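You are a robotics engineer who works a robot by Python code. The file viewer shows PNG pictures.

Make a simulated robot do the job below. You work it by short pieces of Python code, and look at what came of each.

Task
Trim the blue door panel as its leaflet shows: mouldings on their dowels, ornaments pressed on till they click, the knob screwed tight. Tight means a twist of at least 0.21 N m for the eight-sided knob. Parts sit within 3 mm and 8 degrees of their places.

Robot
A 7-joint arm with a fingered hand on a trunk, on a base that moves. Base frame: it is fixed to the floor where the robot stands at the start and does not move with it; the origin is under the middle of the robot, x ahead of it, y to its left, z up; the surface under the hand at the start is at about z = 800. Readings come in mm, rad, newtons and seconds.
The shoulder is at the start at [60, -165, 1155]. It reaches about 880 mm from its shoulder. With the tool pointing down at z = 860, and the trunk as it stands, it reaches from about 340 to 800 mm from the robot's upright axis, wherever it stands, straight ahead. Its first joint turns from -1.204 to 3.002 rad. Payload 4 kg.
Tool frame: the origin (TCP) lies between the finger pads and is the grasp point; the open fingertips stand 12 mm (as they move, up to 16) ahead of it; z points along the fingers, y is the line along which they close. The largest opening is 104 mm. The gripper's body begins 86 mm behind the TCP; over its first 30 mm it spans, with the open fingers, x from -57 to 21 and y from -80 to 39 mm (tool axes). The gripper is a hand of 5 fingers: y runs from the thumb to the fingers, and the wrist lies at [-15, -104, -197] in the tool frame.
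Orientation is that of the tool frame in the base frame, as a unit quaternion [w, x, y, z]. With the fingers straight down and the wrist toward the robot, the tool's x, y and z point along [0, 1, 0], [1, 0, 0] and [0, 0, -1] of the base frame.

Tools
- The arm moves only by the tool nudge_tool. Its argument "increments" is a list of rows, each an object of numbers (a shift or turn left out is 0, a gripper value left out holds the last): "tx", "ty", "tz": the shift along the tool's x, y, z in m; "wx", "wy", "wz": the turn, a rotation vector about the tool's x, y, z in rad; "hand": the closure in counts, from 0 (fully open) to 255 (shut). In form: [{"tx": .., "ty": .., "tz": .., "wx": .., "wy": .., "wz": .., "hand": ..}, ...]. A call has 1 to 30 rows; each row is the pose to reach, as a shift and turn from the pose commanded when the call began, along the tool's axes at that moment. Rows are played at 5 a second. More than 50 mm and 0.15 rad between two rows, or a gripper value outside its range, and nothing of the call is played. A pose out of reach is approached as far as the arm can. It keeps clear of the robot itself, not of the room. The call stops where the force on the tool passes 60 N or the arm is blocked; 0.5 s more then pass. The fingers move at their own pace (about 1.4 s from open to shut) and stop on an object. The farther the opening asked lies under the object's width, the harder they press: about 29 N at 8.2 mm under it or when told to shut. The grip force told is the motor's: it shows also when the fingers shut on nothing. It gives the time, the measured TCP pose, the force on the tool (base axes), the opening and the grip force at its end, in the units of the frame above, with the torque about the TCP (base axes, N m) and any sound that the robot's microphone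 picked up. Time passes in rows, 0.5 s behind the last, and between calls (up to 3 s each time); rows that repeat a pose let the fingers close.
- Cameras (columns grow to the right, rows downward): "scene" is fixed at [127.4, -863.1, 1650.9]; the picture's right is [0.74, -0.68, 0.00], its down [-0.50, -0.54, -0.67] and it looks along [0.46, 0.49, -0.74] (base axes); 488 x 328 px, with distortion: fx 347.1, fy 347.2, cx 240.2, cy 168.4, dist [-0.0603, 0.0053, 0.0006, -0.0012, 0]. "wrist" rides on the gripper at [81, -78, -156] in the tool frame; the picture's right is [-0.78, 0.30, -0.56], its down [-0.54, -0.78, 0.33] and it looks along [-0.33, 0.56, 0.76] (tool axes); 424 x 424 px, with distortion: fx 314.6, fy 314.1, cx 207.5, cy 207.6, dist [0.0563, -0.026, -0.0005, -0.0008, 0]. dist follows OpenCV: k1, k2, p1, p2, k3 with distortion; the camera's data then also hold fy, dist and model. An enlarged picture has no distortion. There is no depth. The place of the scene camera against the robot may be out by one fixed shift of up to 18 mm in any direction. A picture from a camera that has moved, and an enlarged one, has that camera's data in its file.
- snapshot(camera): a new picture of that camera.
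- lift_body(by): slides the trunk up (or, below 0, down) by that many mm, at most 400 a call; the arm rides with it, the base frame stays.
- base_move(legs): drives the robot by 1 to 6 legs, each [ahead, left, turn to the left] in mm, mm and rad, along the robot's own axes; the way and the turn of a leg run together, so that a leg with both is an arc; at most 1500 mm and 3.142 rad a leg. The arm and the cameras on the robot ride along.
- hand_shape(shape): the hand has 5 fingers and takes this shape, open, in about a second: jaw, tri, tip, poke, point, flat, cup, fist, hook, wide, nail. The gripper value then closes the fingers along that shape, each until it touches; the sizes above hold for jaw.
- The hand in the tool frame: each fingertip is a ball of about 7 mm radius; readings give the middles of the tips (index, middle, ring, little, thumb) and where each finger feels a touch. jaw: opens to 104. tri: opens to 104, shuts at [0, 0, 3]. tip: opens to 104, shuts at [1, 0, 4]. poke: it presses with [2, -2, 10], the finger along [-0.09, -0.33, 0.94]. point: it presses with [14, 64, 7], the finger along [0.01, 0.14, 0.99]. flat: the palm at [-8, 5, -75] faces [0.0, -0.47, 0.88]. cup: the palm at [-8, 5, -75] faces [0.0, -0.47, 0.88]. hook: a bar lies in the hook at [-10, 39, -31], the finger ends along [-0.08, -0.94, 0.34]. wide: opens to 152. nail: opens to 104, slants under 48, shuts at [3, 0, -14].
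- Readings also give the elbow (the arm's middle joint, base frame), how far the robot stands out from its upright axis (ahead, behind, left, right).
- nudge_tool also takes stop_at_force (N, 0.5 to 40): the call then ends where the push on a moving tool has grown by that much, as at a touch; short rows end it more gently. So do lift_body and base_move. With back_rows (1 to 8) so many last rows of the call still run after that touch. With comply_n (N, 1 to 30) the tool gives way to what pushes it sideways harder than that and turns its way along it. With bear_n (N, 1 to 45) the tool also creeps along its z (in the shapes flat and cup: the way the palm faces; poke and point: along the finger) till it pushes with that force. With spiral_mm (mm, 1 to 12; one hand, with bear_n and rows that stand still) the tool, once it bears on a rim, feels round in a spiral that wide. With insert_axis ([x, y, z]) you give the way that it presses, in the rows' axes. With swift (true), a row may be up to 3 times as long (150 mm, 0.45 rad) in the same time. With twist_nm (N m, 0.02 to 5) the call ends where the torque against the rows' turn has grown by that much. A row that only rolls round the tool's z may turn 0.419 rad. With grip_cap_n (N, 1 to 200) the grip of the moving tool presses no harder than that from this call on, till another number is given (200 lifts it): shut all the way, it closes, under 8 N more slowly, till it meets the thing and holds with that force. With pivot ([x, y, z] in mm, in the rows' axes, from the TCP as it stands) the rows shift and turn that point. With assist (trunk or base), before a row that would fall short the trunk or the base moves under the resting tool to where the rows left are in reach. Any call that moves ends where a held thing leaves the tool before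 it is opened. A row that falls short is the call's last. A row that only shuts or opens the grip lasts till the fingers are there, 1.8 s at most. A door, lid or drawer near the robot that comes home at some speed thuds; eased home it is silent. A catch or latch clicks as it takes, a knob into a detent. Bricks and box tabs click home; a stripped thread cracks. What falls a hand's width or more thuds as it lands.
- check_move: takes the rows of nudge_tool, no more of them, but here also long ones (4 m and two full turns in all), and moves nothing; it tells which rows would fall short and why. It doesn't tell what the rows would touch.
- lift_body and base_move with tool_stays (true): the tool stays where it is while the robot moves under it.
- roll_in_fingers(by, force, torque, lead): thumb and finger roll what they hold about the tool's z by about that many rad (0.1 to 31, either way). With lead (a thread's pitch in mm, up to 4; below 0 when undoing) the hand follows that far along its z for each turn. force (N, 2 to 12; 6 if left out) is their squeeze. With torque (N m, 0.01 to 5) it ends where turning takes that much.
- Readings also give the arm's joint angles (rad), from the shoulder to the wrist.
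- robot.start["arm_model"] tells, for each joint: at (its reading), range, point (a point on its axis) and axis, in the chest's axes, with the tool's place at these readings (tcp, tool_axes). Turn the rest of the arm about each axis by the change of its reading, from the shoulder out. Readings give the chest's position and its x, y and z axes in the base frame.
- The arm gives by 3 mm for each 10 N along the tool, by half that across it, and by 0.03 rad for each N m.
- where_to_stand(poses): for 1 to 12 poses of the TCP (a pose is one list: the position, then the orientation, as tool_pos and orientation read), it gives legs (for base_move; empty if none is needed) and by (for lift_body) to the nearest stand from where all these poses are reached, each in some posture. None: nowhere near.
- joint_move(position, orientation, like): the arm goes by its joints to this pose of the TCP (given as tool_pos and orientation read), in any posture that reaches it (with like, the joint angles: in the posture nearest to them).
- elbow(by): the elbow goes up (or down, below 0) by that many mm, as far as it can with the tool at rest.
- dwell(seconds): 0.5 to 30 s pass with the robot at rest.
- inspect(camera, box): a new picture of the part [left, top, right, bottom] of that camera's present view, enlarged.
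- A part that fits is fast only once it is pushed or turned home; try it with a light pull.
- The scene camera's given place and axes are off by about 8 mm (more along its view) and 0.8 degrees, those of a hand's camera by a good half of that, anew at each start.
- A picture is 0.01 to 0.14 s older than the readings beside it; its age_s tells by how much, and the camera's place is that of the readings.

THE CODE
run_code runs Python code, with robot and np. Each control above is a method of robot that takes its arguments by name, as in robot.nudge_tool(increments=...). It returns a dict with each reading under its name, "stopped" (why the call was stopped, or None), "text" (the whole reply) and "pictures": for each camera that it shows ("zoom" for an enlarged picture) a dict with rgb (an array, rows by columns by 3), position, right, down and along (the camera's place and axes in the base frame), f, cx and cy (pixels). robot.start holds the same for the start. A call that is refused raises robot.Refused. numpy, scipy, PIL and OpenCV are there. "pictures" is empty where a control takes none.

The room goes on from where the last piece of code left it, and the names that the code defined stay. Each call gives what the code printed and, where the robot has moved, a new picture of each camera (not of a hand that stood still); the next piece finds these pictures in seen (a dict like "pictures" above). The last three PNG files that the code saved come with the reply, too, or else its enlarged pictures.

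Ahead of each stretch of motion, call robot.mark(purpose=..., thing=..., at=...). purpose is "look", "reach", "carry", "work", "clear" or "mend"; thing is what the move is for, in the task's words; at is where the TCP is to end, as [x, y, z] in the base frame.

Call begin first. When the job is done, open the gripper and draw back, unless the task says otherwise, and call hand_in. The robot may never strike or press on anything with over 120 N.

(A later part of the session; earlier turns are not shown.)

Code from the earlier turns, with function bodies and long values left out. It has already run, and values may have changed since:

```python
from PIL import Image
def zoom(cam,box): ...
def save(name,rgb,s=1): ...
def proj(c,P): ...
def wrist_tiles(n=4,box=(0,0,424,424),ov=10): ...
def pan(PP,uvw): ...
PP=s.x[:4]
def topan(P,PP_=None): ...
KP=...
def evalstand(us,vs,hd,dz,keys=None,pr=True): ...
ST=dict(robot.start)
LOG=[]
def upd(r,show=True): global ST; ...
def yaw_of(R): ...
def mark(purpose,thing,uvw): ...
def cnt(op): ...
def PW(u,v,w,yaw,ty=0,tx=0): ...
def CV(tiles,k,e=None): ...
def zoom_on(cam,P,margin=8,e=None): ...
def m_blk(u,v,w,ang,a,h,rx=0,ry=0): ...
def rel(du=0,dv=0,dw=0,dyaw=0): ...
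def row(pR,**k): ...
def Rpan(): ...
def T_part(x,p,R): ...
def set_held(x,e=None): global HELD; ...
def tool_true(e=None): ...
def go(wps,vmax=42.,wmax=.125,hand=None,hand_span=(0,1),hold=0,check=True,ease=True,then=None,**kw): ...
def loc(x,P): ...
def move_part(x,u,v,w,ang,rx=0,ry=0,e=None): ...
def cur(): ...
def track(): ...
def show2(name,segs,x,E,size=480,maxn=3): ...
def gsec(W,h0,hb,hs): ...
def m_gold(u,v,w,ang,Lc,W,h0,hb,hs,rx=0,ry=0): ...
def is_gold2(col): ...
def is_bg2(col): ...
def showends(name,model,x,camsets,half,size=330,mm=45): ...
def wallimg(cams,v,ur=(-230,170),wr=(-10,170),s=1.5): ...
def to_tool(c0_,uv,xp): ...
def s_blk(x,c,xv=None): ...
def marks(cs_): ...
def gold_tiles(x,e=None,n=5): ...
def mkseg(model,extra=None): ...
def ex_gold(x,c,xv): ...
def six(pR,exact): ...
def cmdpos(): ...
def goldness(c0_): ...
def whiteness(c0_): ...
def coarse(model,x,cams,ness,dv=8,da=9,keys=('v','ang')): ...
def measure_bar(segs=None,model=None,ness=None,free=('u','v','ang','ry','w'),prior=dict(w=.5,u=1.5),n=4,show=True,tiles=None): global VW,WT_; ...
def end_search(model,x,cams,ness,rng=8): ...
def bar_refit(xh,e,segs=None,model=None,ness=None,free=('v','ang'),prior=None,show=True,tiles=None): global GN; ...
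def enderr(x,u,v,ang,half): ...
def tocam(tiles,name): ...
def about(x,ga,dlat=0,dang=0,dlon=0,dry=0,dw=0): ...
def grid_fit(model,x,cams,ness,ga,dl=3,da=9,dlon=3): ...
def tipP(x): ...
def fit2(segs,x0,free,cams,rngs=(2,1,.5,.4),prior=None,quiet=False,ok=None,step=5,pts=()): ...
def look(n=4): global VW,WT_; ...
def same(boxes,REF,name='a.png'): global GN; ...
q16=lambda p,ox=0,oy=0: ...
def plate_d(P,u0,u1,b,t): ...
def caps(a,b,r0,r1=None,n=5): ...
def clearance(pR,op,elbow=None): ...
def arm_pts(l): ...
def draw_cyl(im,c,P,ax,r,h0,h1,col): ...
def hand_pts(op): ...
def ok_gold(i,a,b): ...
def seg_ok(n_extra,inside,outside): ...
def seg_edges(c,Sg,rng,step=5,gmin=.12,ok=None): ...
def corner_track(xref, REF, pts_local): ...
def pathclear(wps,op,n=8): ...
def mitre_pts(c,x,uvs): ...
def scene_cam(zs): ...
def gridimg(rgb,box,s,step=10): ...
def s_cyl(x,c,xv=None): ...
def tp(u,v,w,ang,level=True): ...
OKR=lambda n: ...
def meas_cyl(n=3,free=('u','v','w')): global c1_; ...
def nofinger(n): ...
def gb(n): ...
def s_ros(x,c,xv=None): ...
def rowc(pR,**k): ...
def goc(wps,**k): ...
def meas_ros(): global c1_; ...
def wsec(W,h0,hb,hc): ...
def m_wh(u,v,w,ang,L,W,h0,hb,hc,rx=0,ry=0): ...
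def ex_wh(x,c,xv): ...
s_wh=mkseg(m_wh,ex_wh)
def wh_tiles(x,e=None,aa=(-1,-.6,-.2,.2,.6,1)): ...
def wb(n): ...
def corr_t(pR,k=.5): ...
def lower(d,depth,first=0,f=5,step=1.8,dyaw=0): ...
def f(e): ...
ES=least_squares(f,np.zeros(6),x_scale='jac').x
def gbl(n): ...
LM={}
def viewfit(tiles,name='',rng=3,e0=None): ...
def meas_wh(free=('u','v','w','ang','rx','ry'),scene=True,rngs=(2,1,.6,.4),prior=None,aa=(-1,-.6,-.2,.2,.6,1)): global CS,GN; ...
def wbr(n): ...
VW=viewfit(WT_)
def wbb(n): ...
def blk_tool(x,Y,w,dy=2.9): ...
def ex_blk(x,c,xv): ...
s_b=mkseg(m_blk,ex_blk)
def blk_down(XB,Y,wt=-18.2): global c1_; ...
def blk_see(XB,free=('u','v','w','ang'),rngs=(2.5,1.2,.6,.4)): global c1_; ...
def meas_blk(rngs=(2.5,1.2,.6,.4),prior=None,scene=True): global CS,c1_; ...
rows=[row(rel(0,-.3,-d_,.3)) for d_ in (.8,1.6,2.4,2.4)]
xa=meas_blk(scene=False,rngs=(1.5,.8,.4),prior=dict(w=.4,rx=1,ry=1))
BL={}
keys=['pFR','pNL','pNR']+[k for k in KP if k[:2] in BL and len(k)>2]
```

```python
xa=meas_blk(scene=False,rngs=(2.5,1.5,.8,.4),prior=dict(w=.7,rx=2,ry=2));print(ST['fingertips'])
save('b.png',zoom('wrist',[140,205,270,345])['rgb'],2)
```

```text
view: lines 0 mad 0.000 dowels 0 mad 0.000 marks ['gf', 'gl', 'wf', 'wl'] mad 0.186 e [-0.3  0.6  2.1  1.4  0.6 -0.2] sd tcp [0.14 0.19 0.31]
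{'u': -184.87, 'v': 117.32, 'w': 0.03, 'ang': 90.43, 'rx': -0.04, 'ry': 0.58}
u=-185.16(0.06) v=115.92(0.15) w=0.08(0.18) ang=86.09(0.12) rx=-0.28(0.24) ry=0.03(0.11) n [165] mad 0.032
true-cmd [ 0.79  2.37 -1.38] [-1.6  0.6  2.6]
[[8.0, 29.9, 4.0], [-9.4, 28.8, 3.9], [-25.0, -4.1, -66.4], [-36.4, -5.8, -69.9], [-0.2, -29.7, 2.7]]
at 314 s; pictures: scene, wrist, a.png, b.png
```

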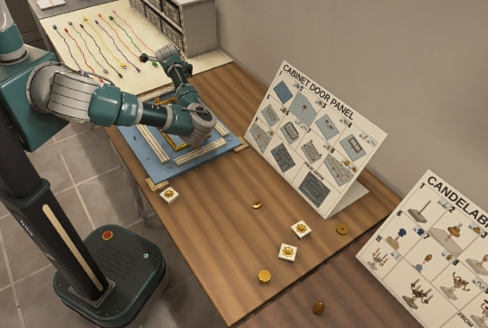

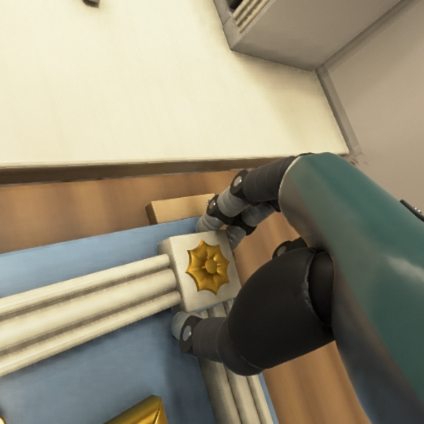

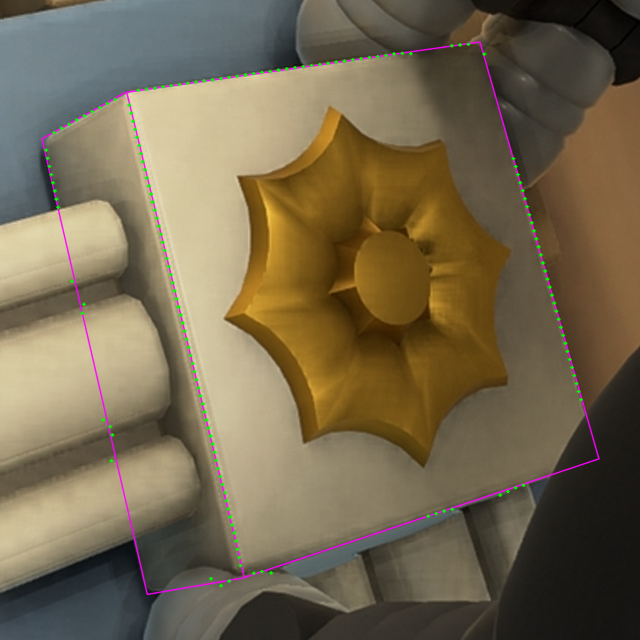

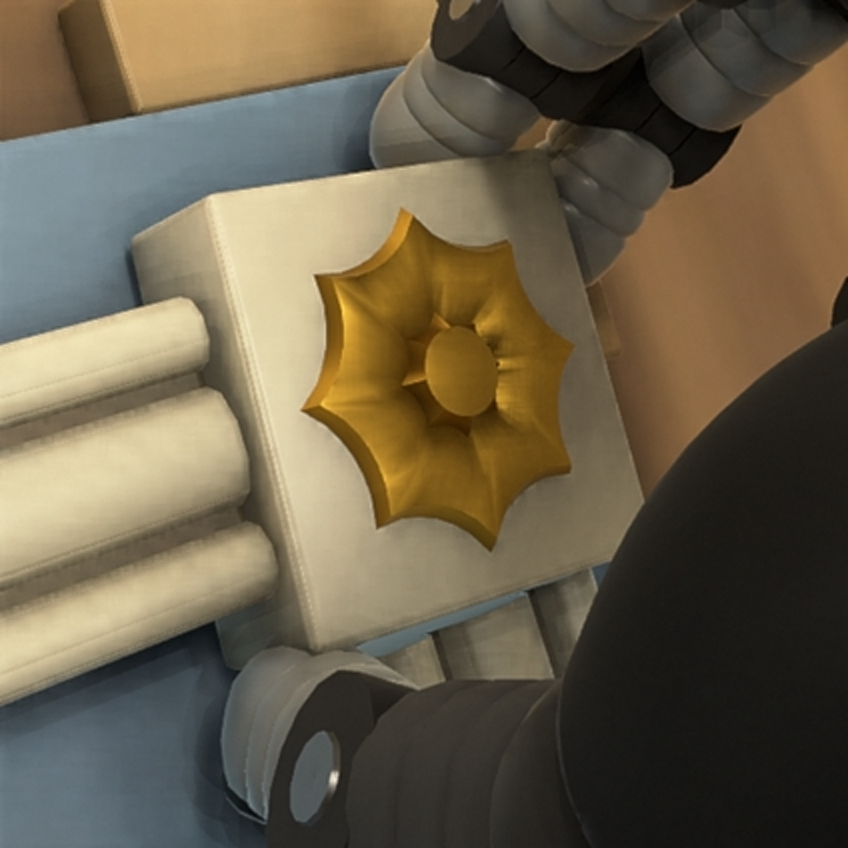

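```python
mark('mend','corner block',[-182,112,14])
upd(robot.nudge_tool(increments=[dict(hand=cnt(55))]))
xo=dict(xa,u=-185.38,v=115.22,w=0.4,rx=0,ry=0)
WT_=wrist_tiles(4);VW=viewfit(WT_);c1_=CV([zoom_on('wrist',m_blk(**xo),margin=10,e=VW['e'])],'wrist',VW['e'])[0]
xo,E=fit2(s_b,xo,['u','v','w','ang'],[c1_],rngs=(2,1,.5),prior=dict(w=.5));show2('a.png',s_b,xo,E,size=500)
p,R=tool_true(VW['e']);print('in tool',(R.T@(pan(PP,[xo['u'],xo['v'],xo['w']])-p)).round(2),yaw_of(R));track();print(ST['fingertips'])
```

```text
t=316.0 pan [-182.81  113.09   14.33] yaw 47.11 tilt [-1.23  0.87] F [0.3, 0.7, 0.1] T [-0.02, 0.04, 0.01] w 56.2 g 0.0 stop: None
   > mean force: [0.87, -0.68, -0.13]
   > joints allow a turn about the tool's z of: [2.618, -3.142]
view: lines 0 mad 0.000 dowels 0 mad 0.000 marks ['gf', 'gl', 'wf', 'wl'] mad 0.070 e [-0.1  1.1  0.8  0.2  0.6 -0.4] sd tcp [0.14 0.19 0.3 ]
u=-185.65(0.03) v=116.06(0.09) w=-0.40(0.12) ang=89.15(0.08) n [178] mad 0.046
in tool [ 0.91  4.25 13.88] 47.12319191843278
true-cmd [-0.37  1.04 -0.78] [-2.9 -0.3  2.5]
[[9.2, 35.4, 3.6], [-9.0, 34.5, 3.2], [-24.6, -6.4, -58.1], [-36.9, -8.0, -64.8], [0.8, -36.3, 2.5]]
at 316 s; pictures: scene, wrist, a.png
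```

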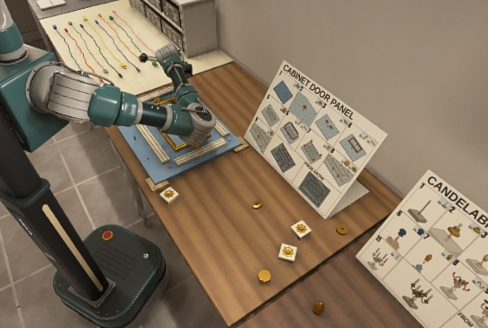

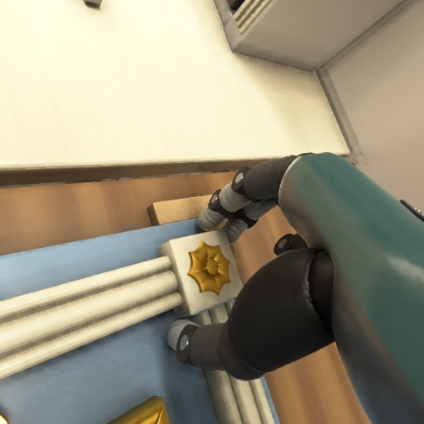

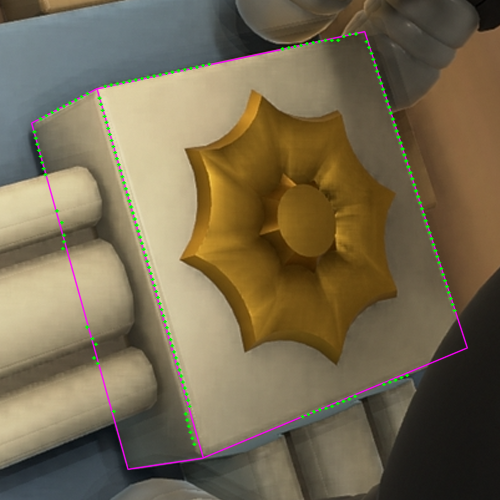

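```python
def true_to_rel(pR):
    pt,Rt_=tool_true(VW['e']);p,R=cur();return (p+(pR[0]-pt),pR[1]@Rt_.T@R)
T=true_to_rel(blk_tool(xo,xo['ang']-45.5,xo['w']+13.7,4.3))
r_=row(T);upd(robot.nudge_tool(increments=[r_,r_,dict(r_,hand=cnt(43)),dict(r_,hand=cnt(43))]))
print(ST['fingertips'])
rows=[row(rel(0,0,d_)) for d_ in (.7,1.4,2.1,2.8,4,5.5,7,8.5,8.5)]
upd(robot.nudge_tool(increments=rows,stop_at_force=3))
p,R=tool_true(None);x0=T_part(xo,p+R@np.array([0,4.5,13.7]),Rpan());x0.update(ang=yaw_of(R)+45,rx=0,ry=0);set_held(x0)
xa=meas_blk(scene=False,rngs=(2.5,1.5,.8,.4),prior=dict(w=.7,rx=2,ry=2))
```

```text
t=317.9 pan [-181.82  112.96   13.57] yaw 43.43 tilt [-0.13  0.09] F [0.3, -0.2, -0.5] T [-0.01, 0.01, 0.02] w 47.2 g 11.9 stop: None
   > mean force: [0.61, 0.01, -0.15]
   > touch: [[6.1, 27.3, 4.0], [-4.8, 27.8, 3.9], -, -, [1.7, -26.8, 3.0]]
   > joints allow a turn about the tool's z of: [1.222, -2.618]
[[9.6, 32.0, 3.4], [-8.3, 30.6, 4.0], [-24.6, -7.0, -60.6], [-36.0, -8.0, -66.9], [-0.6, -31.3, 3.0]]
t=318.9 pan [-181.51  113.73   13.  ] yaw 43.55 tilt [-0.16  0.23] F [3.8, -0.4, 0.0] T [0.03, -0.04, 0.07] w 43.4 g 9.2 stop: stopped in row 2: the force on the tool changed by as much as was asked; the commanded pose now lies on the row's line, as far along as the tool got
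   > touch: [[6.0, 26.8, 4.4], [-5.6, 26.5, 4.7], -, -, [0.5, -24.9, 3.0]]
   > joints allow a turn about the tool's z of: [1.222, -2.618]
   > stopped in row 2: the force on the tool changed by as much as was asked; the commanded pose now lies on the row's line, as far along as the tool got
in hand [ 0.   4.5 13.7] [  -0.05    0.27 -135.  ]
view: lines 0 mad 0.000 dowels 0 mad 0.000 marks ['gf', 'gl', 'wf', 'wl'] mad 0.136 e [ 0.8 -0.   0.4  1.1  1.6 -0.9] sd tcp [0.14 0.18 0.32]
{'u': -184.5, 'v': 118.26, 'w': -0.32, 'ang': 88.59, 'rx': -0.0, 'ry': -0.11}
u=-185.44(0.06) v=118.45(0.14) w=-1.82(0.17) ang=84.32(0.11) rx=-1.46(0.24) ry=-0.98(0.12) n [181] mad 0.030
true-cmd [ 0.89  2.85 -1.57] [3.4 0.3 1.4]
at 319 s; pictures: scene, wrist, a.png
```

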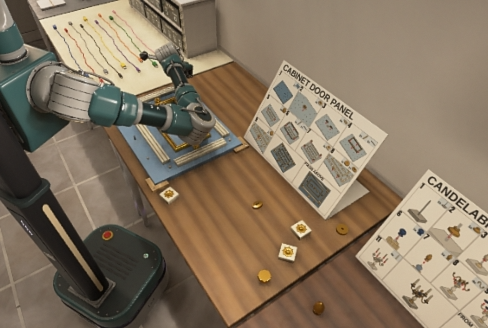

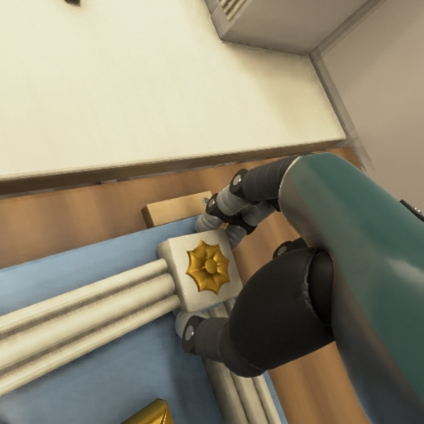

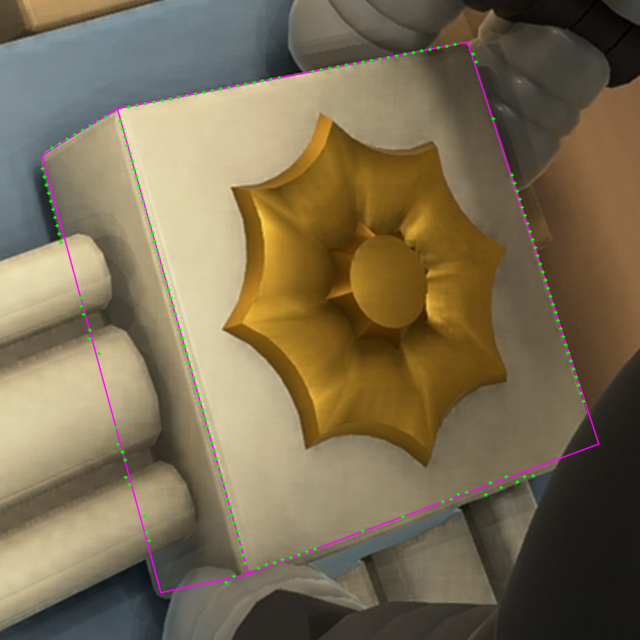

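```python
xa=dict(xa,v=116.6,w=.8);set_held(xa,VW['e'])
rows=[row(move_part(xa,-185.5,v_,w_,a_,rx=xa['rx']*k,ry=xa['ry']*k)) for v_,w_,a_,k in ((116.4,1.2,86.5,.8),(116.2,2,89,.5),(116,3.5,89.7,.3),(116,5.5,89.7,.3),(116,7.5,89.7,.3),(116,9,89.7,.3),(116,9,89.7,.3))]
upd(robot.nudge_tool(increments=rows,stop_at_force=8));print(ST['fingertips'])
xa=meas_blk(scene=False,rngs=(2.5,1.5,.8,.4),prior=dict(w=.7,rx=2,ry=2))
```

```text
in hand [ 1.81  3.95 12.57] [  -1.54   -0.6  -139.27]
t=320.6 pan [-181.85  114.57   24.53] yaw 49.05 tilt [0.92 0.62] F [2.7, -1.3, -0.3] T [0.0, -0.05, 0.04] w 45.0 g 6.5 stop: None
   > touch: [[6.1, 25.9, 2.9], [-5.7, 24.8, 4.3], -, -, [3.1, -26.4, 2.7]]
   > joints allow a turn about the tool's z of: [2.618, -2.967]
[[8.6, 29.9, 4.2], [-8.5, 29.9, 3.0], [-24.2, -3.8, -65.2], [-36.8, -5.7, -70.7], [-0.2, -30.1, 2.7]]
view: lines 0 mad 0.000 dowels 0 mad 0.000 marks ['gf', 'gl', 'wf', 'wl'] mad 0.109 e [-0.8  0.6  0.6 -0.4 -0.8 -0. ] sd tcp [0.13 0.18 0.3 ]
{'u': -186.02, 'v': 115.23, 'w': 10.8, 'ang': 89.79, 'rx': -0.49, 'ry': -0.25}
u=-185.53(0.07) v=114.50(0.14) w=10.84(0.17) ang=88.63(0.11) rx=-1.23(0.25) ry=-1.85(0.12) n [181] mad 0.035
true-cmd [0.18 2.17 0.41] [ 3.  -0.4  2.8]
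at 321 s; pictures: scene, wrist, a.png
```

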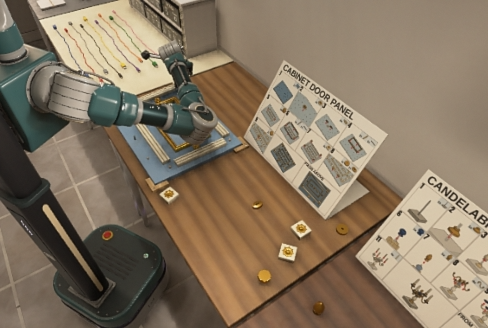

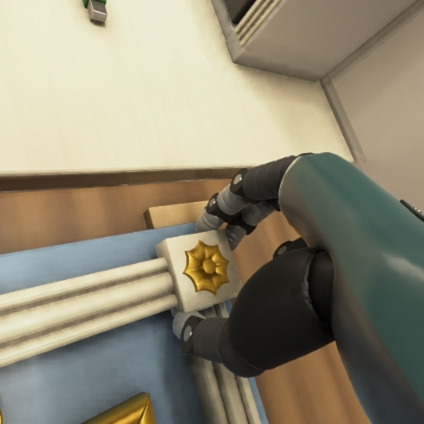

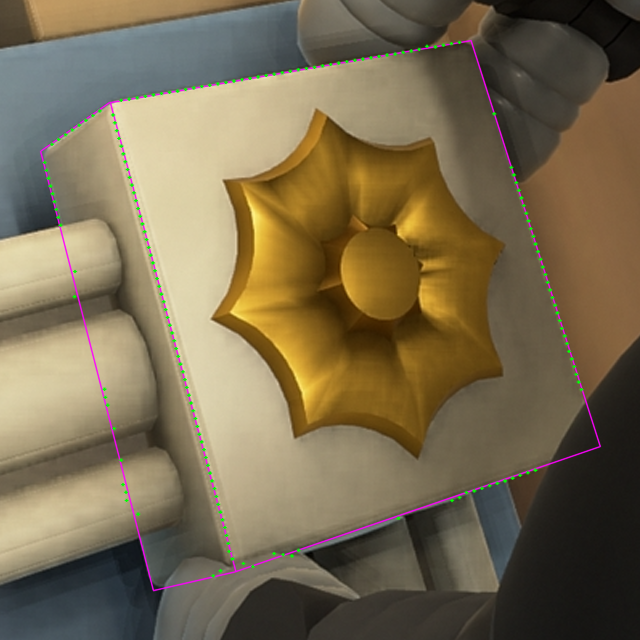

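```python
cW=CV(WT_,'wrist',VW['e'])
x0=dict(LM['wl'][1])
for w0,ry0 in ((0,0),(4,-2.7)):
    xx,E=fit2(s_wh,dict(x0,w=w0,ry=ry0),['u','v','w','ang','ry'],cW,rngs=(2,1,.5),ok=wbb,prior=dict(v=.5))
show2('a.png',s_wh,xx,E)
zs=zoom('scene',[100,70,190,130]);save('b.png',zs['rgb'],2);save('c.png',zoom('wrist',[0,200,224,424])['rgb'],2)
```

```text
u=-185.54(0.06) v=0.08(0.50) w=7.35(0.88) ang=89.26(0.05) ry=1.20(0.73) n [27, 48, 30, 42] mad 0.020
u=-185.53(0.06) v=0.11(0.50) w=6.78(0.94) ang=89.27(0.05) ry=0.72(0.77) n [21, 53, 28, 44] mad 0.016
at 321 s; pictures: a.png, b.png, c.png
```

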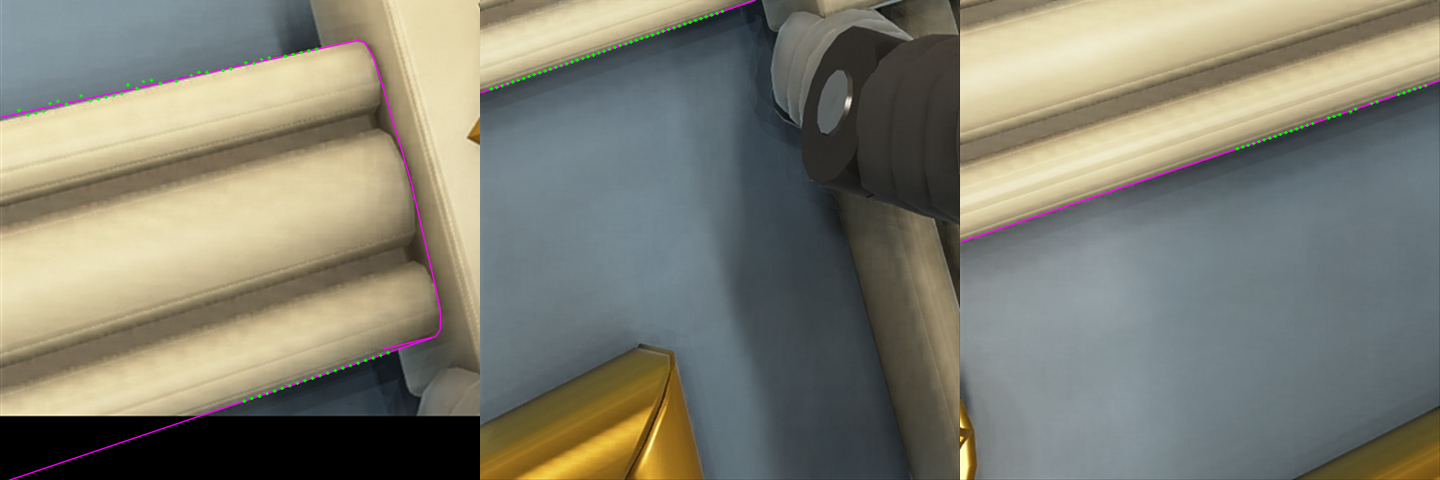

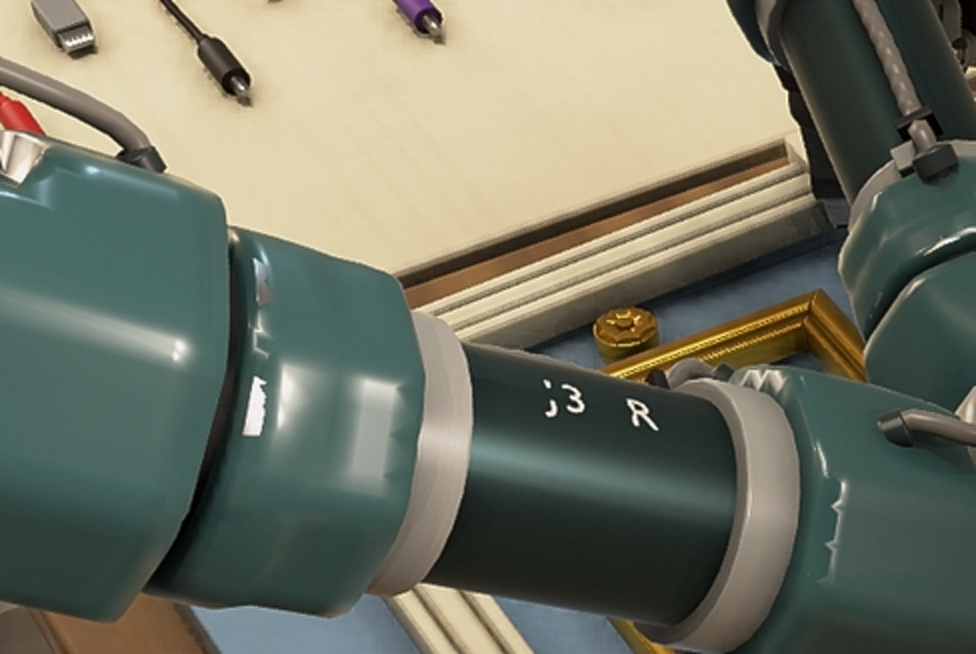

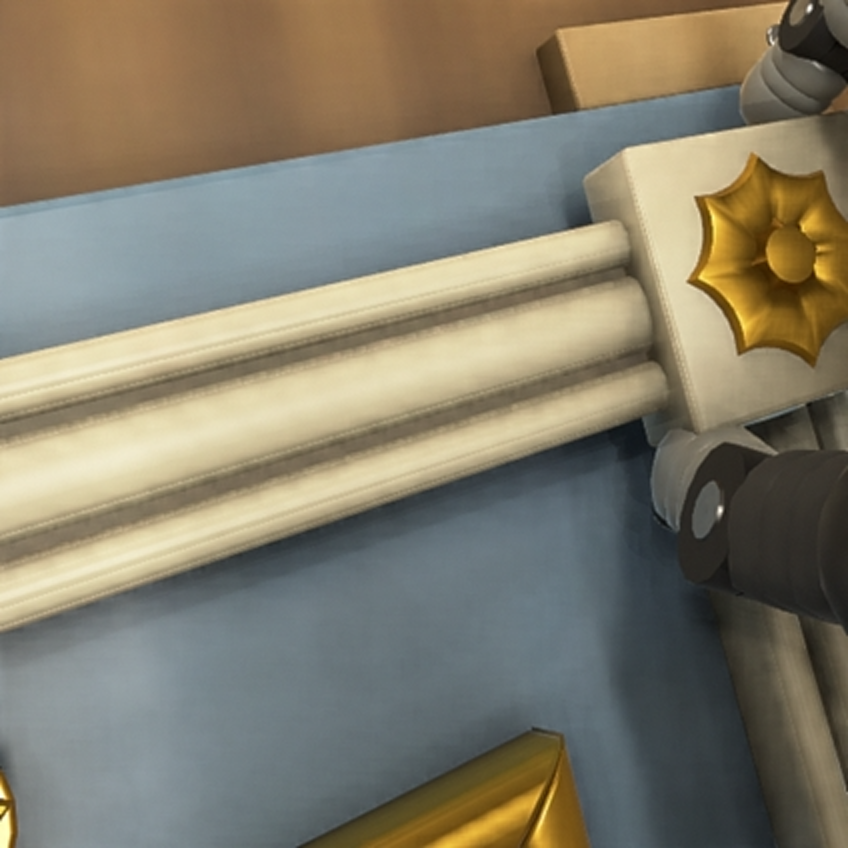

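```python
set_held(xa,VW['e'])
rows=[row(move_part(xa,-185.5,v_,w_,a_,rx=xa['rx']*k,ry=xa['ry']*k)) for v_,w_,a_,k in ((114.6,9.3,88.7,1),(114.9,7.8,89,.8),(115.4,6.3,89.3,.6),(115.6,4.8,89.6,.5),(115.6,3.3,89.8,.4),(115.6,2,90,.4),(115.6,.8,90,.4),(115.6,-.3,90,.4),(115.6,-1.3,90,.4))]
upd(robot.nudge_tool(increments=rows,stop_at_force=9));print(ST['fingertips'])
xa=meas_blk(scene=False,rngs=(2.5,1.5,.8,.4),prior=dict(w=.7,rx=2,ry=2))
cW=CV(WT_,'wrist',VW['e']);xx,E=fit2(s_wh,dict(LM['wl'][1]),['u','w','ang'],cW,rngs=(2,1,.5),ok=wbb);save('c.png',zoom('wrist',[60,200,260,400])['rgb'],2)
```

```text
in hand [ 2.04  3.1  12.53] [  -2.28   -2.21 -140.39]
t=322.9 pan [-181.6   114.1    13.27] yaw 50.32 tilt [2.48 0.42] F [1.6, -0.5, 4.7] T [0.0, 0.0, -0.11] w 43.7 g 5.8 stop: None
   > touch: [[4.5, 25.8, 4.5], [-5.2, 26.1, 4.4], -, -, [-0.3, -26.3, 2.9]]
   > joints allow a turn about the tool's z of: [1.396, -2.443]
[[7.7, 29.9, 3.9], [-10.1, 28.9, 4.0], [-24.2, -3.8, -65.2], [-36.8, -5.7, -70.7], [1.0, -29.0, 3.5]]
view: lines 0 mad 0.000 dowels 0 mad 0.000 marks ['gf', 'gl', 'wf', 'wl'] mad 0.094 e [ 0.5 -0.2  0.7  0.7 -0.2  0.5] sd tcp [0.13 0.19 0.29]
{'u': -186.07, 'v': 114.97, 'w': 0.72, 'ang': 89.9, 'rx': -0.32, 'ry': -0.56}
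u=-185.60(0.06) v=113.07(0.12) w=2.99(0.16) ang=88.51(0.12) rx=-0.64(0.23) ry=1.16(0.11) n [200] mad 0.036
true-cmd [-0.08  1.78  2.21] [-0.2  2.6  1. ]
u=-185.48(0.07) w=-1.46(0.17) ang=89.74(0.06) n [27, 59, 30, 37] mad 0.018
at 323 s; pictures: scene, wrist, a.png, c.png
```

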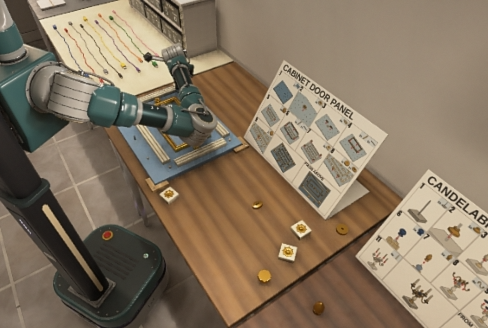

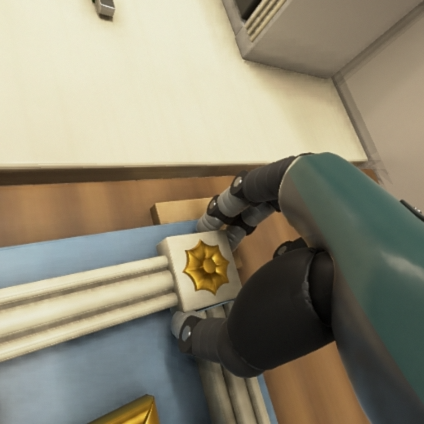

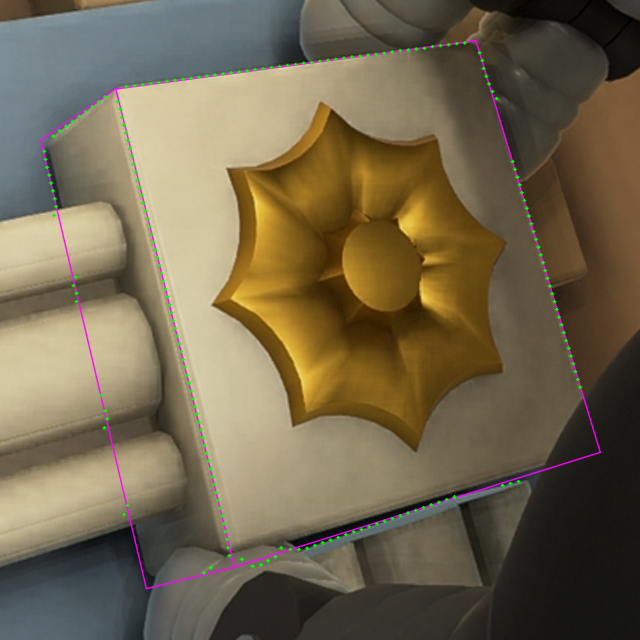

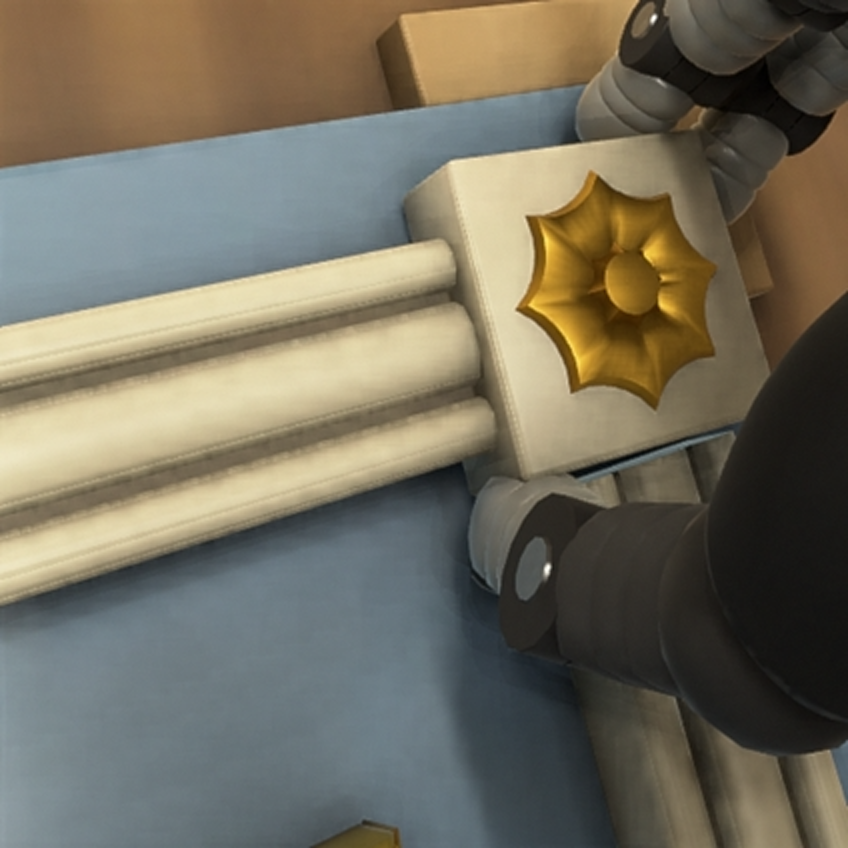

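```python
xa=dict(xa,u=-185.5,v=115.0,w=.9,ry=0,rx=0)
rows=[row(move_part(xa,-185.5,115.1,.9-d_,xa['ang']-a_)) for d_,a_ in ((.6,.6),(1.2,1.),(1.8,1.),(1.8,1.))]
upd(robot.nudge_tool(increments=rows,stop_at_force=9));print(ST['fingertips'])
xa=meas_blk(scene=False,rngs=(1.,.6,.4),prior=dict(w=.4,rx=2,ry=2))
```

```text
t=324.2 pan [-181.61  113.99   12.56] yaw 48.99 tilt [2.55 0.62] F [1.8, -1.0, 6.8] T [-0.05, 0.01, -0.1] w 44.9 g 8.8 stop: None
   > touch: [[6.3, 26.8, 2.7], [-4.6, 25.9, 4.6], -, -, [-1.1, -25.9, 2.8]]
   > joints allow a turn about the tool's z of: [1.396, -2.443]
[[9.8, 29.7, 3.7], [-8.9, 28.5, 2.9], [-24.2, -3.8, -65.2], [-36.8, -5.7, -70.7], [0.1, -29.5, 3.3]]
view: lines 0 mad 0.000 dowels 0 mad 0.000 marks ['gf', 'gl', 'wf', 'wl'] mad 0.111 e [ 0.4 -0.1  1.1  1.  -0.5  0.4] sd tcp [0.13 0.19 0.3 ]
{'u': -186.21, 'v': 115.07, 'w': -0.48, 'ang': 88.58, 'rx': -0.11, 'ry': -0.63}
u=-185.72(0.06) v=114.54(0.11) w=1.00(0.13) ang=87.94(0.10) rx=-1.05(0.22) ry=-1.53(0.10) n [206] mad 0.023
true-cmd [-0.31  1.34  2.92] [ 1.2  6.4 -4.6]
at 324 s; pictures: scene, wrist, a.png
```

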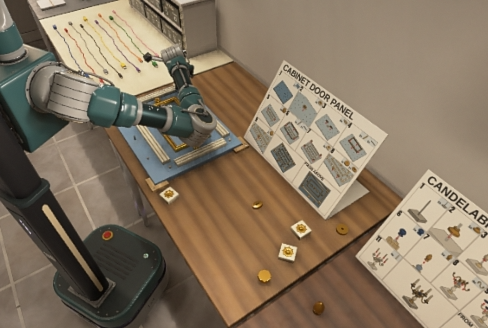

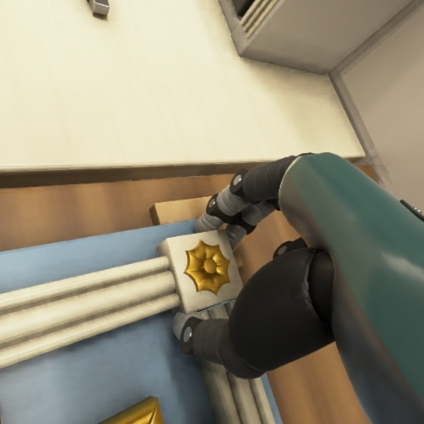

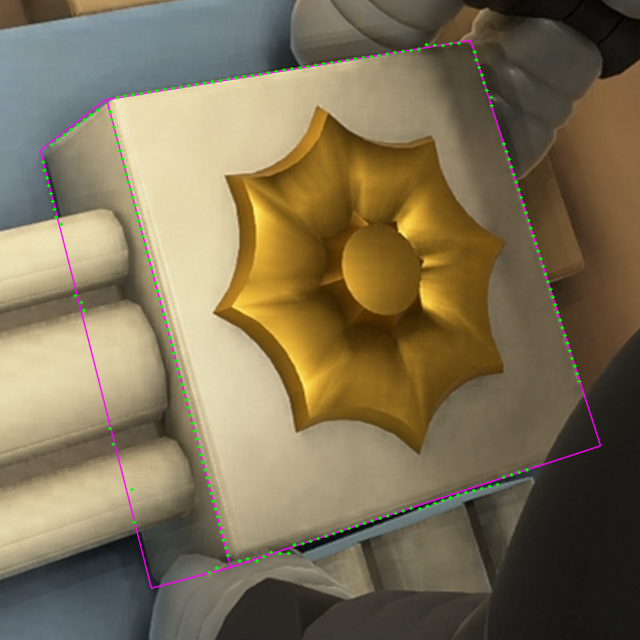

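```python
for l in LOG:
    if l['width']<4 or 'heard' in l['text']:
        h=[s for s in l['text'].split('\n') if s.startswith(('heard','touch'))]
        print('%.1f'%l['clock'],'w',l['width'],'g',l['gripper_force'],'F',l['wrist_force'],'T',l['torque'],topan(np.array(l['tool_pos'])).round(1),[l['fingertips'][i] for i in(0,1,4)],h)
for hb in (20,21,22):
    print(hb,proj(c1_,loc(xa,np.array([0,0,hb]))))
save('b.png',gridimg(c1_['rgb'],(180,130,300,250),5))
```

```text
21.1 w 35.6 g 17.1 F [-0.4, -1.6, -0.7] T [-0.04, 0.0, -0.03] [-3.1 -0.4 12.1] [[9.6, 25.7, 3.9], [-8.0, 25.1, 3.6], [0.1, -26.4, 2.7]] ['touch: [[7.6, 20.9, 4.2], [-8.0, 22.1, 4.3], -, -, [-0.8, -21.7, 3.2]]', 'heard: snap']
52.1 w 0.0 g 29.1 F [-0.6, -1.9, 10.1] T [0.06, -0.03, -0.04] [70.1  0.9 20.7] [[10.0, -1.5, 1.7], [-8.8, -1.6, 1.4], [1.2, 2.7, 0.5]] []
53.3 w 0.0 g 28.9 F [1.0, -3.5, 22.3] T [0.09, -0.03, -0.01] [69.8  1.2 20.4] [[10.0, -1.5, 1.7], [-8.8, -1.6, 1.4], [0.5, 1.8, -0.5]] ['touch: [[6.0, 0.6, 3.9], -, -, -, -]']
86.3 w 0.2 g 13.9 F [1.1, 0.4, 4.8] T [0.02, -0.05, -0.03] [-71.2   0.8  22.4] [[9.2, 0.5, 3.1], [-8.1, 2.4, 3.2], [0.2, -3.2, 0.9]] []
167.8 w 1.6 g 4.9 F [0.8, -0.3, 2.1] T [0.01, -0.03, 0.02] [-127.9  -23.9   26.6] [[8.3, 2.6, 3.2], [-8.8, 1.2, 2.4], [-0.2, -8.7, 2.1]] ['touch: [[7.0, -1.3, 4.9], [-4.7, -2.3, 8.2], -, -, [1.0, -3.3, 5.4]]']
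201.7 w 13.5 g 12.1 F [-0.2, -1.9, 3.0] T [0.0, -0.04, 0.02] [157.8   1.2  13.2] [[9.4, 14.2, 4.4], [-9.2, 6.7, 2.9], [-0.5, -16.9, 1.9]] ['touch: [[8.0, 9.1, 4.2], [-4.9, 4.2, 4.7], -, -, [1.2, -12.2, 2.1]]', 'heard: snap']
220.7 w 16.5 g 11.6 F [-0.7, 1.6, 4.1] T [0.01, 0.0, 0.0] [-153.2   -1.8   13. ] [[8.6, 13.5, 4.2], [-8.7, 14.1, 2.7], [-0.4, -16.1, 3.6]] ['touch: [[5.8, 9.7, 4.5], [-6.8, 10.1, 3.5], -, -, [-1.4, -10.9, 3.2]]', 'heard: snap']
313.2 w 45.1 g 5.9 F [2.1, 0.0, 3.3] T [-0.02, 0.01, 0.07] [-182.2  112.2   13.3] [[8.7, 29.2, 3.9], [-9.4, 28.8, 3.9], [-1.7, -31.2, 2.6]] ['touch: [[5.5, 25.5, 3.7], [-5.5, 25.6, 4.3], -, -, [1.4, -26.5, 3.9]]', 'heard: snap']
314.5 w 43.2 g 4.9 F [2.9, -1.2, -0.5] T [-0.02, 0.0, 0.06] [-182.1  113.7   14.9] [[8.0, 29.9, 4.0], [-9.4, 28.8, 3.9], [-0.2, -29.7, 2.7]] ['touch: [[5.5, 26.3, 4.1], [-5.7, 26.3, 3.8], -, -, [3.6, -26.4, 3.6]]', 'heard: pop']
20 [252.063 184.531]
21 [255.488 182.917]
22 [258.944 181.288]
at 324 s; pictures: b.png
```

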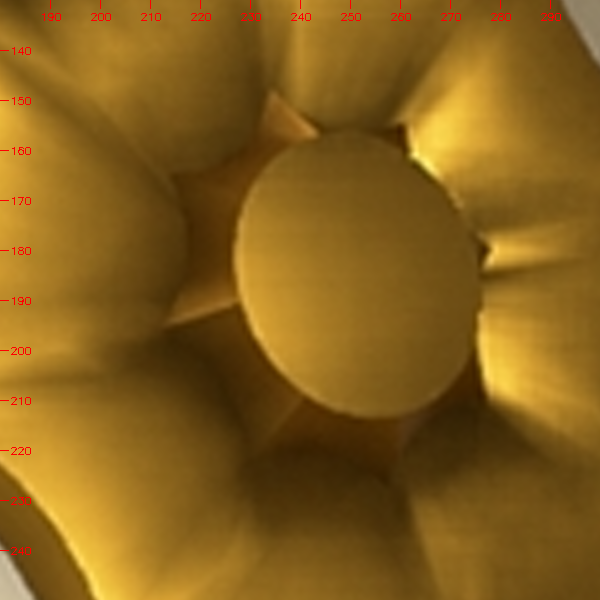

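```python
mark('mend','corner block',[-185.4,115.2,28])
upd(robot.nudge_tool(increments=[row(rel(0,0,2.5),hand=cnt(54))]*2))
xo=dict(xa,u=-185.38,v=115.22,w=0.4,rx=0,ry=0)
WT_=wrist_tiles(4);VW=viewfit(WT_);c1_=CV([zoom_on('wrist',m_blk(**xo),margin=10,e=VW['e'])],'wrist',VW['e'])[0]
xo,E=fit2(s_b,xo,['u','v','w','ang','rx','ry'],[c1_],rngs=(1.5,.8,.4),prior=dict(w=.5));show2('b.png',s_b,xo,E,size=500)
go([PW(-182.5,113,25,48),PW(-185.2,114.8,36,46)],vmax=10,check=False,then=cnt(0))
upd(robot.nudge_tool(increments=[dict(hand=255.)]));print(ST['fingertips'])
WT_=wrist_tiles(4);VW=viewfit(WT_);p,R=tool_true(VW['e']);print(topan(p),topan(p+np.array(ST['fingertips'])@R.T).round(1));track()
```

```text
t=325.1 pan [-181.38  113.02   10.96] yaw 49.22 tilt [2.51 0.44] F [2.9, -0.2, 2.2] T [-0.04, -0.02, -0.02] w 50.9 g 0.0 stop: None
   > touch: [-, [-9.1, 29.0, 8.5], -, -, [4.6, -37.2, 11.5]]
   > joints allow a turn about the tool's z of: [1.396, -2.443]
   > heard: snap
view: lines 0 mad 0.000 dowels 0 mad 0.000 marks ['gf', 'gl', 'wf', 'wl'] mad 0.100 e [ 0.8 -0.2  0.8  0.9 -0.1  0.3] sd tcp [0.13 0.19 0.3 ]
u=-185.41(0.07) v=114.43(0.13) w=0.70(0.16) ang=88.47(0.11) rx=-0.16(0.23) ry=0.99(0.11) n [170] mad 0.027
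t=329.4 pan [-186.26  115.81   35.61] yaw 45.97 tilt [-0.05 -0.1 ] F [0.1, 0.1, -0.6] T [0.01, 0.01, 0.0] w 0.0 g 11.9 stop: None
   > joints allow a turn about the tool's z of: [1.222, -2.618]
t=330.1 pan [-186.27  115.81   35.61] yaw 45.97 tilt [-0.05 -0.09] F [0.5, -0.9, -0.3] T [0.01, 0.06, 0.02] w 0.0 g 11.9 stop: None
   > mean force: [-0.28, -0.06, -0.11]
   > joints allow a turn about the tool's z of: [1.222, -2.618]
[[9.2, 2.5, 4.0], [-9.0, 1.9, 3.5], [-24.8, -7.5, -63.1], [-35.4, -6.5, -68.7], [-0.7, -3.4, 1.4]]
view: lines 0 mad 0.000 dowels 0 mad 0.000 marks ['gf', 'gl', 'wf', 'wl'] mad 0.115 e [ 0.4  0.4  0.1 -0.1 -0.5 -1. ] sd tcp [0.14 0.19 0.32]
[-185.767  116.079   35.612] [[-193.9  111.2   31.6]
 [-180.9  123.9   32.1]
 [-163.3  128.8   98.8]
 [-156.7  137.1  104.4]
 [-182.8  114.2   34.2]]
true-cmd [ 0.06  1.32 -1.06] [-1.4  0.  -0.6]
at 330 s; pictures: scene, wrist, b.png
```

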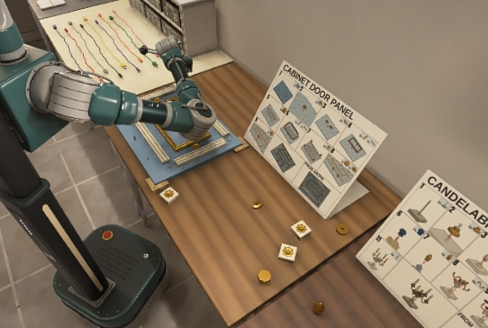

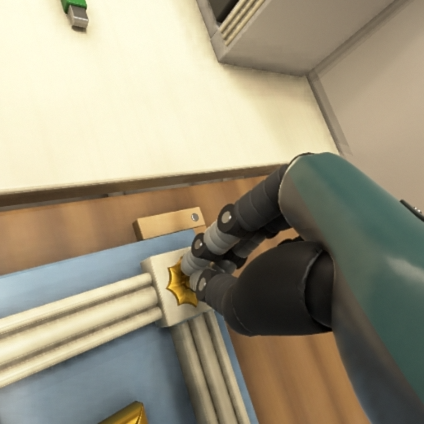

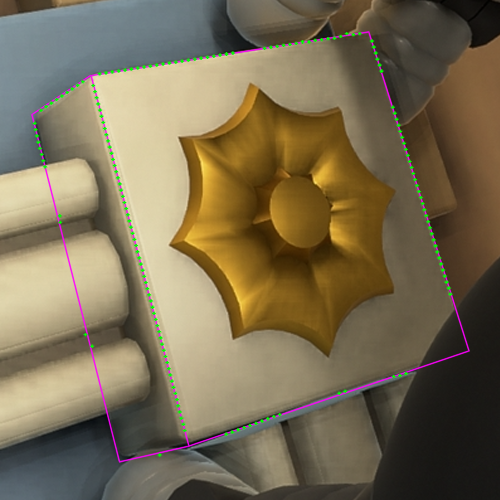

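```python
mark('work','corner block',[-185.4,115.2,29])
rows=[row(rel(.8,-1.3,-d_)) for d_ in (2,4,5.5,7,8.5,10,11.5,13)]
upd(robot.nudge_tool(increments=rows,stop_at_force=8));print(ST['fingertips'])
save('a.png',zoom('wrist',[110,220,260,370])['rgb'],2)
```

```text
t=332.5 pan [-185.09  113.39   29.57] yaw 46.10 tilt [0.15 0.23] F [0.9, 0.6, 2.1] T [0.03, -0.03, 0.01] w 0.0 g 12.1 stop: stopped in row 8: the force on the tool changed by as much as was asked; the commanded pose now lies on the row's line, as far along as the tool got
   > joints allow a turn about the tool's z of: [1.222, -2.618]
   > stopped in row 8: the force on the tool changed by as much as was asked; the commanded pose now lies on the row's line, as far along as the tool got
[[9.2, 2.5, 4.0], [-9.0, 1.9, 3.5], [-25.4, -4.1, -65.5], [-37.3, -5.9, -70.2], [-0.7, -3.4, 1.4]]
at 332 s; pictures: scene, wrist, a.png
```

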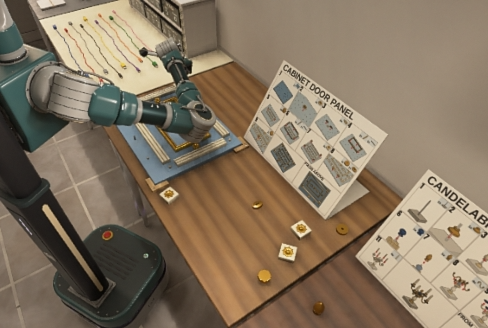

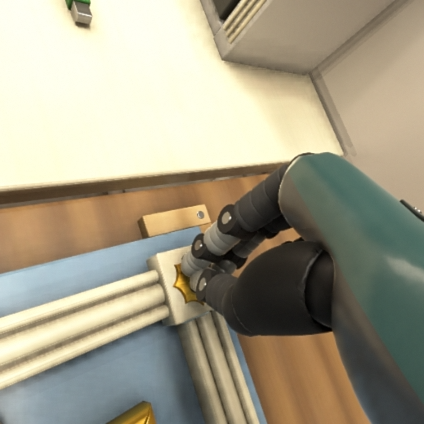

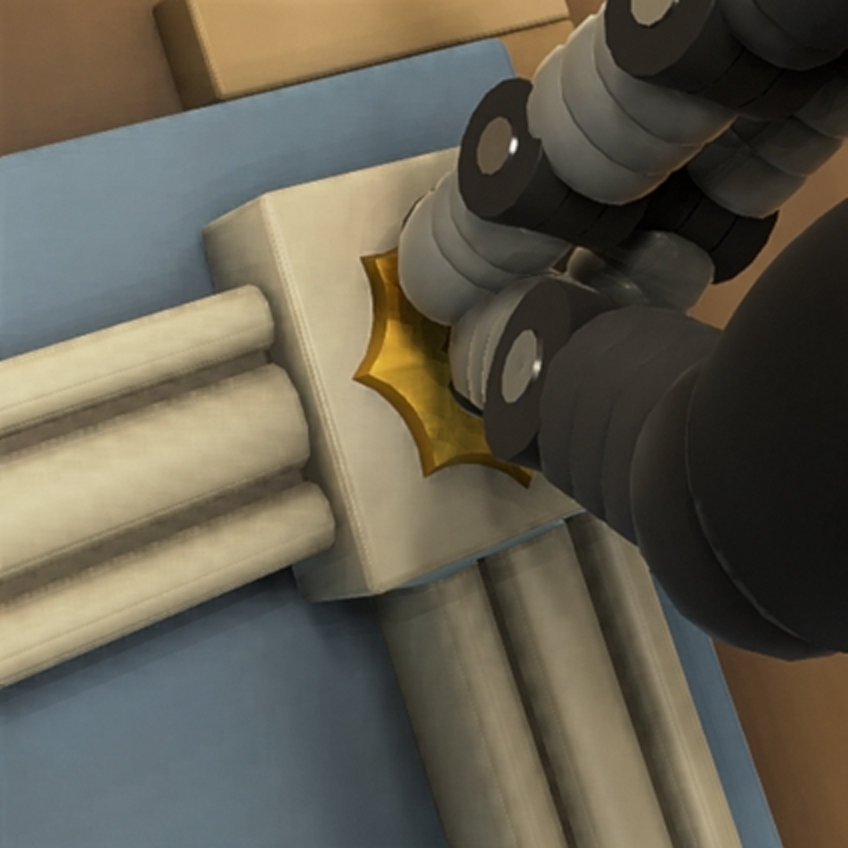

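```python
xo=dict(xo,u=-185.38,v=115.22,w=0,rx=0,ry=0)
mark('work','corner block',[-182.4,112.2,14])
Tg=blk_tool(dict(xo,v=114.6),43.5,14.2,3.6)
rows=[rowc(PW(-184.5,113.5,34,45)),rowc(PW(-183,112,35,44),hand=cnt(58))]+[rowc(PW(-183,112,35,44),hand=cnt(58))]*3+[rowc((Tg[0]+[0,0,d_],Tg[1]),hand=cnt(58)) for d_ in (15,9,4,1,0,0)]
upd(robot.nudge_tool(increments=rows,stop_at_force=4,grip_cap_n=5))
WT_=wrist_tiles(4);VW=viewfit(WT_);c1_=CV([zoom_on('wrist',m_blk(**xo),margin=10,e=VW['e'])],'wrist',VW['e'])[0]
x_,E=fit2(s_b,xo,['u','v','w','ang'],[c1_],rngs=(1.5,.8,.4),prior=dict(w=.3));show2('a.png',s_b,x_,E,size=500)
p,R=tool_true(VW['e']);print('in tool',(R.T@(pan(PP,[x_['u'],x_['v'],x_['w']])-p)).round(2),yaw_of(R));track();print(ST['fingertips'])
```

```text
t=334.9 pan [-181.79  112.1    13.83] yaw 43.55 tilt [-0.02  0.03] F [-0.6, 0.9, -0.8] T [0.04, -0.01, 0.02] w 57.4 g 0.0 stop: None
   > joints allow a turn about the tool's z of: [1.222, -2.618]
view: lines 0 mad 0.000 dowels 0 mad 0.000 marks ['gf', 'gl', 'wf', 'wl'] mad 0.095 e [ 0.2 -0.7 -0.1  1.1 -0.2 -0.3] sd tcp [0.13 0.19 0.33]
u=-185.65(0.03) v=115.65(0.10) w=-0.56(0.13) ang=88.17(0.10) n [159] mad 0.047
in tool [-0.06  4.52 14.85] 43.608151591278954
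true-cmd [ 0.08 -0.16 -0.53] [-0.1  0.8  1.9]
[[8.3, 36.3, 3.6], [-8.1, 35.8, 3.8], [-24.2, -7.3, -54.6], [-36.6, -8.2, -62.0], [-0.5, -36.7, 2.9]]
at 335 s; pictures: scene, wrist, a.png
```

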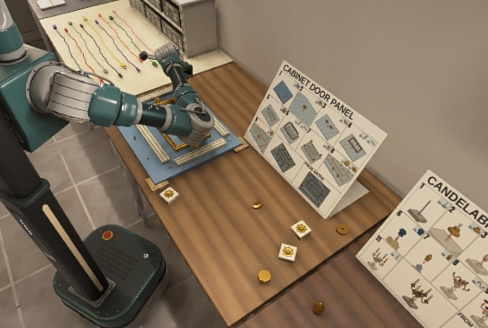

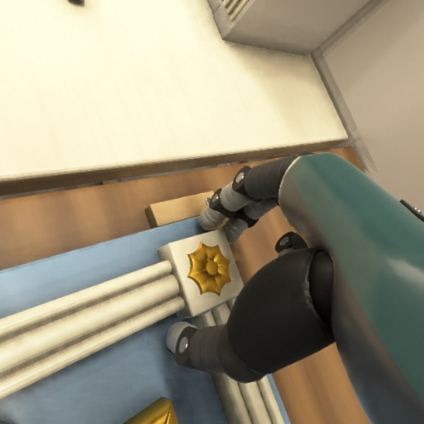

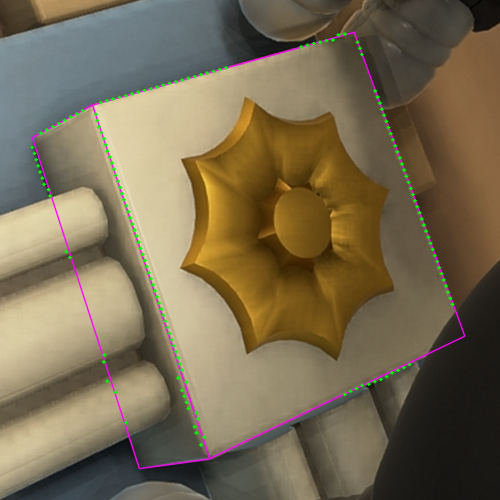

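```python
d=dict(ty=.0008)
upd(robot.nudge_tool(increments=[dict(d,hand=cnt(46))]*3));print(ST['fingertips'])
upd(robot.nudge_tool(increments=[row(rel(0,0,d_)) for d_ in (.5,1.,1.5,1.5,1.5,1.5)],stop_at_force=4))
c1_=CV([zoom_on('wrist',m_blk(**xo),margin=10)],'wrist')[0];save('a.png',zoom('wrist',[110,220,260,370])['rgb'],1.5)
```

```text
t=336.4 pan [-184.07  111.82   12.91] yaw 43.59 tilt [-0.11 -0.01] F [-2.4, -0.8, -0.4] T [-0.03, -0.01, -0.01] w 49.0 g 5.2 stop: None
   > mean force: [-1.55, -0.56, 0.16]
   > touch: [[5.5, 27.3, 3.4], [-4.8, 25.8, 4.2], -, -, [1.9, -28.0, 2.9]]
   > joints allow a turn about the tool's z of: [1.222, -2.618]
[[8.8, 31.6, 4.6], [-8.9, 30.3, 4.0], [-25.3, -6.5, -62.3], [-36.5, -7.7, -68.4], [-0.3, -32.8, 3.1]]
t=337.9 pan [-184.47  111.98   13.42] yaw 43.58 tilt [-0.11 -0.01] F [-1.8, -1.8, -1.3] T [0.0, 0.0, -0.03] w 48.1 g 4.8 stop: None
   > mean force: [-1.57, -1.5, -1.92]
   > touch: [[5.0, 27.2, 4.2], [-4.8, 25.6, 3.9], -, -, [0.8, -28.0, 3.6]]
   > joints allow a turn about the tool's z of: [1.222, -2.618]
at 338 s; pictures: scene, wrist, a.png
```

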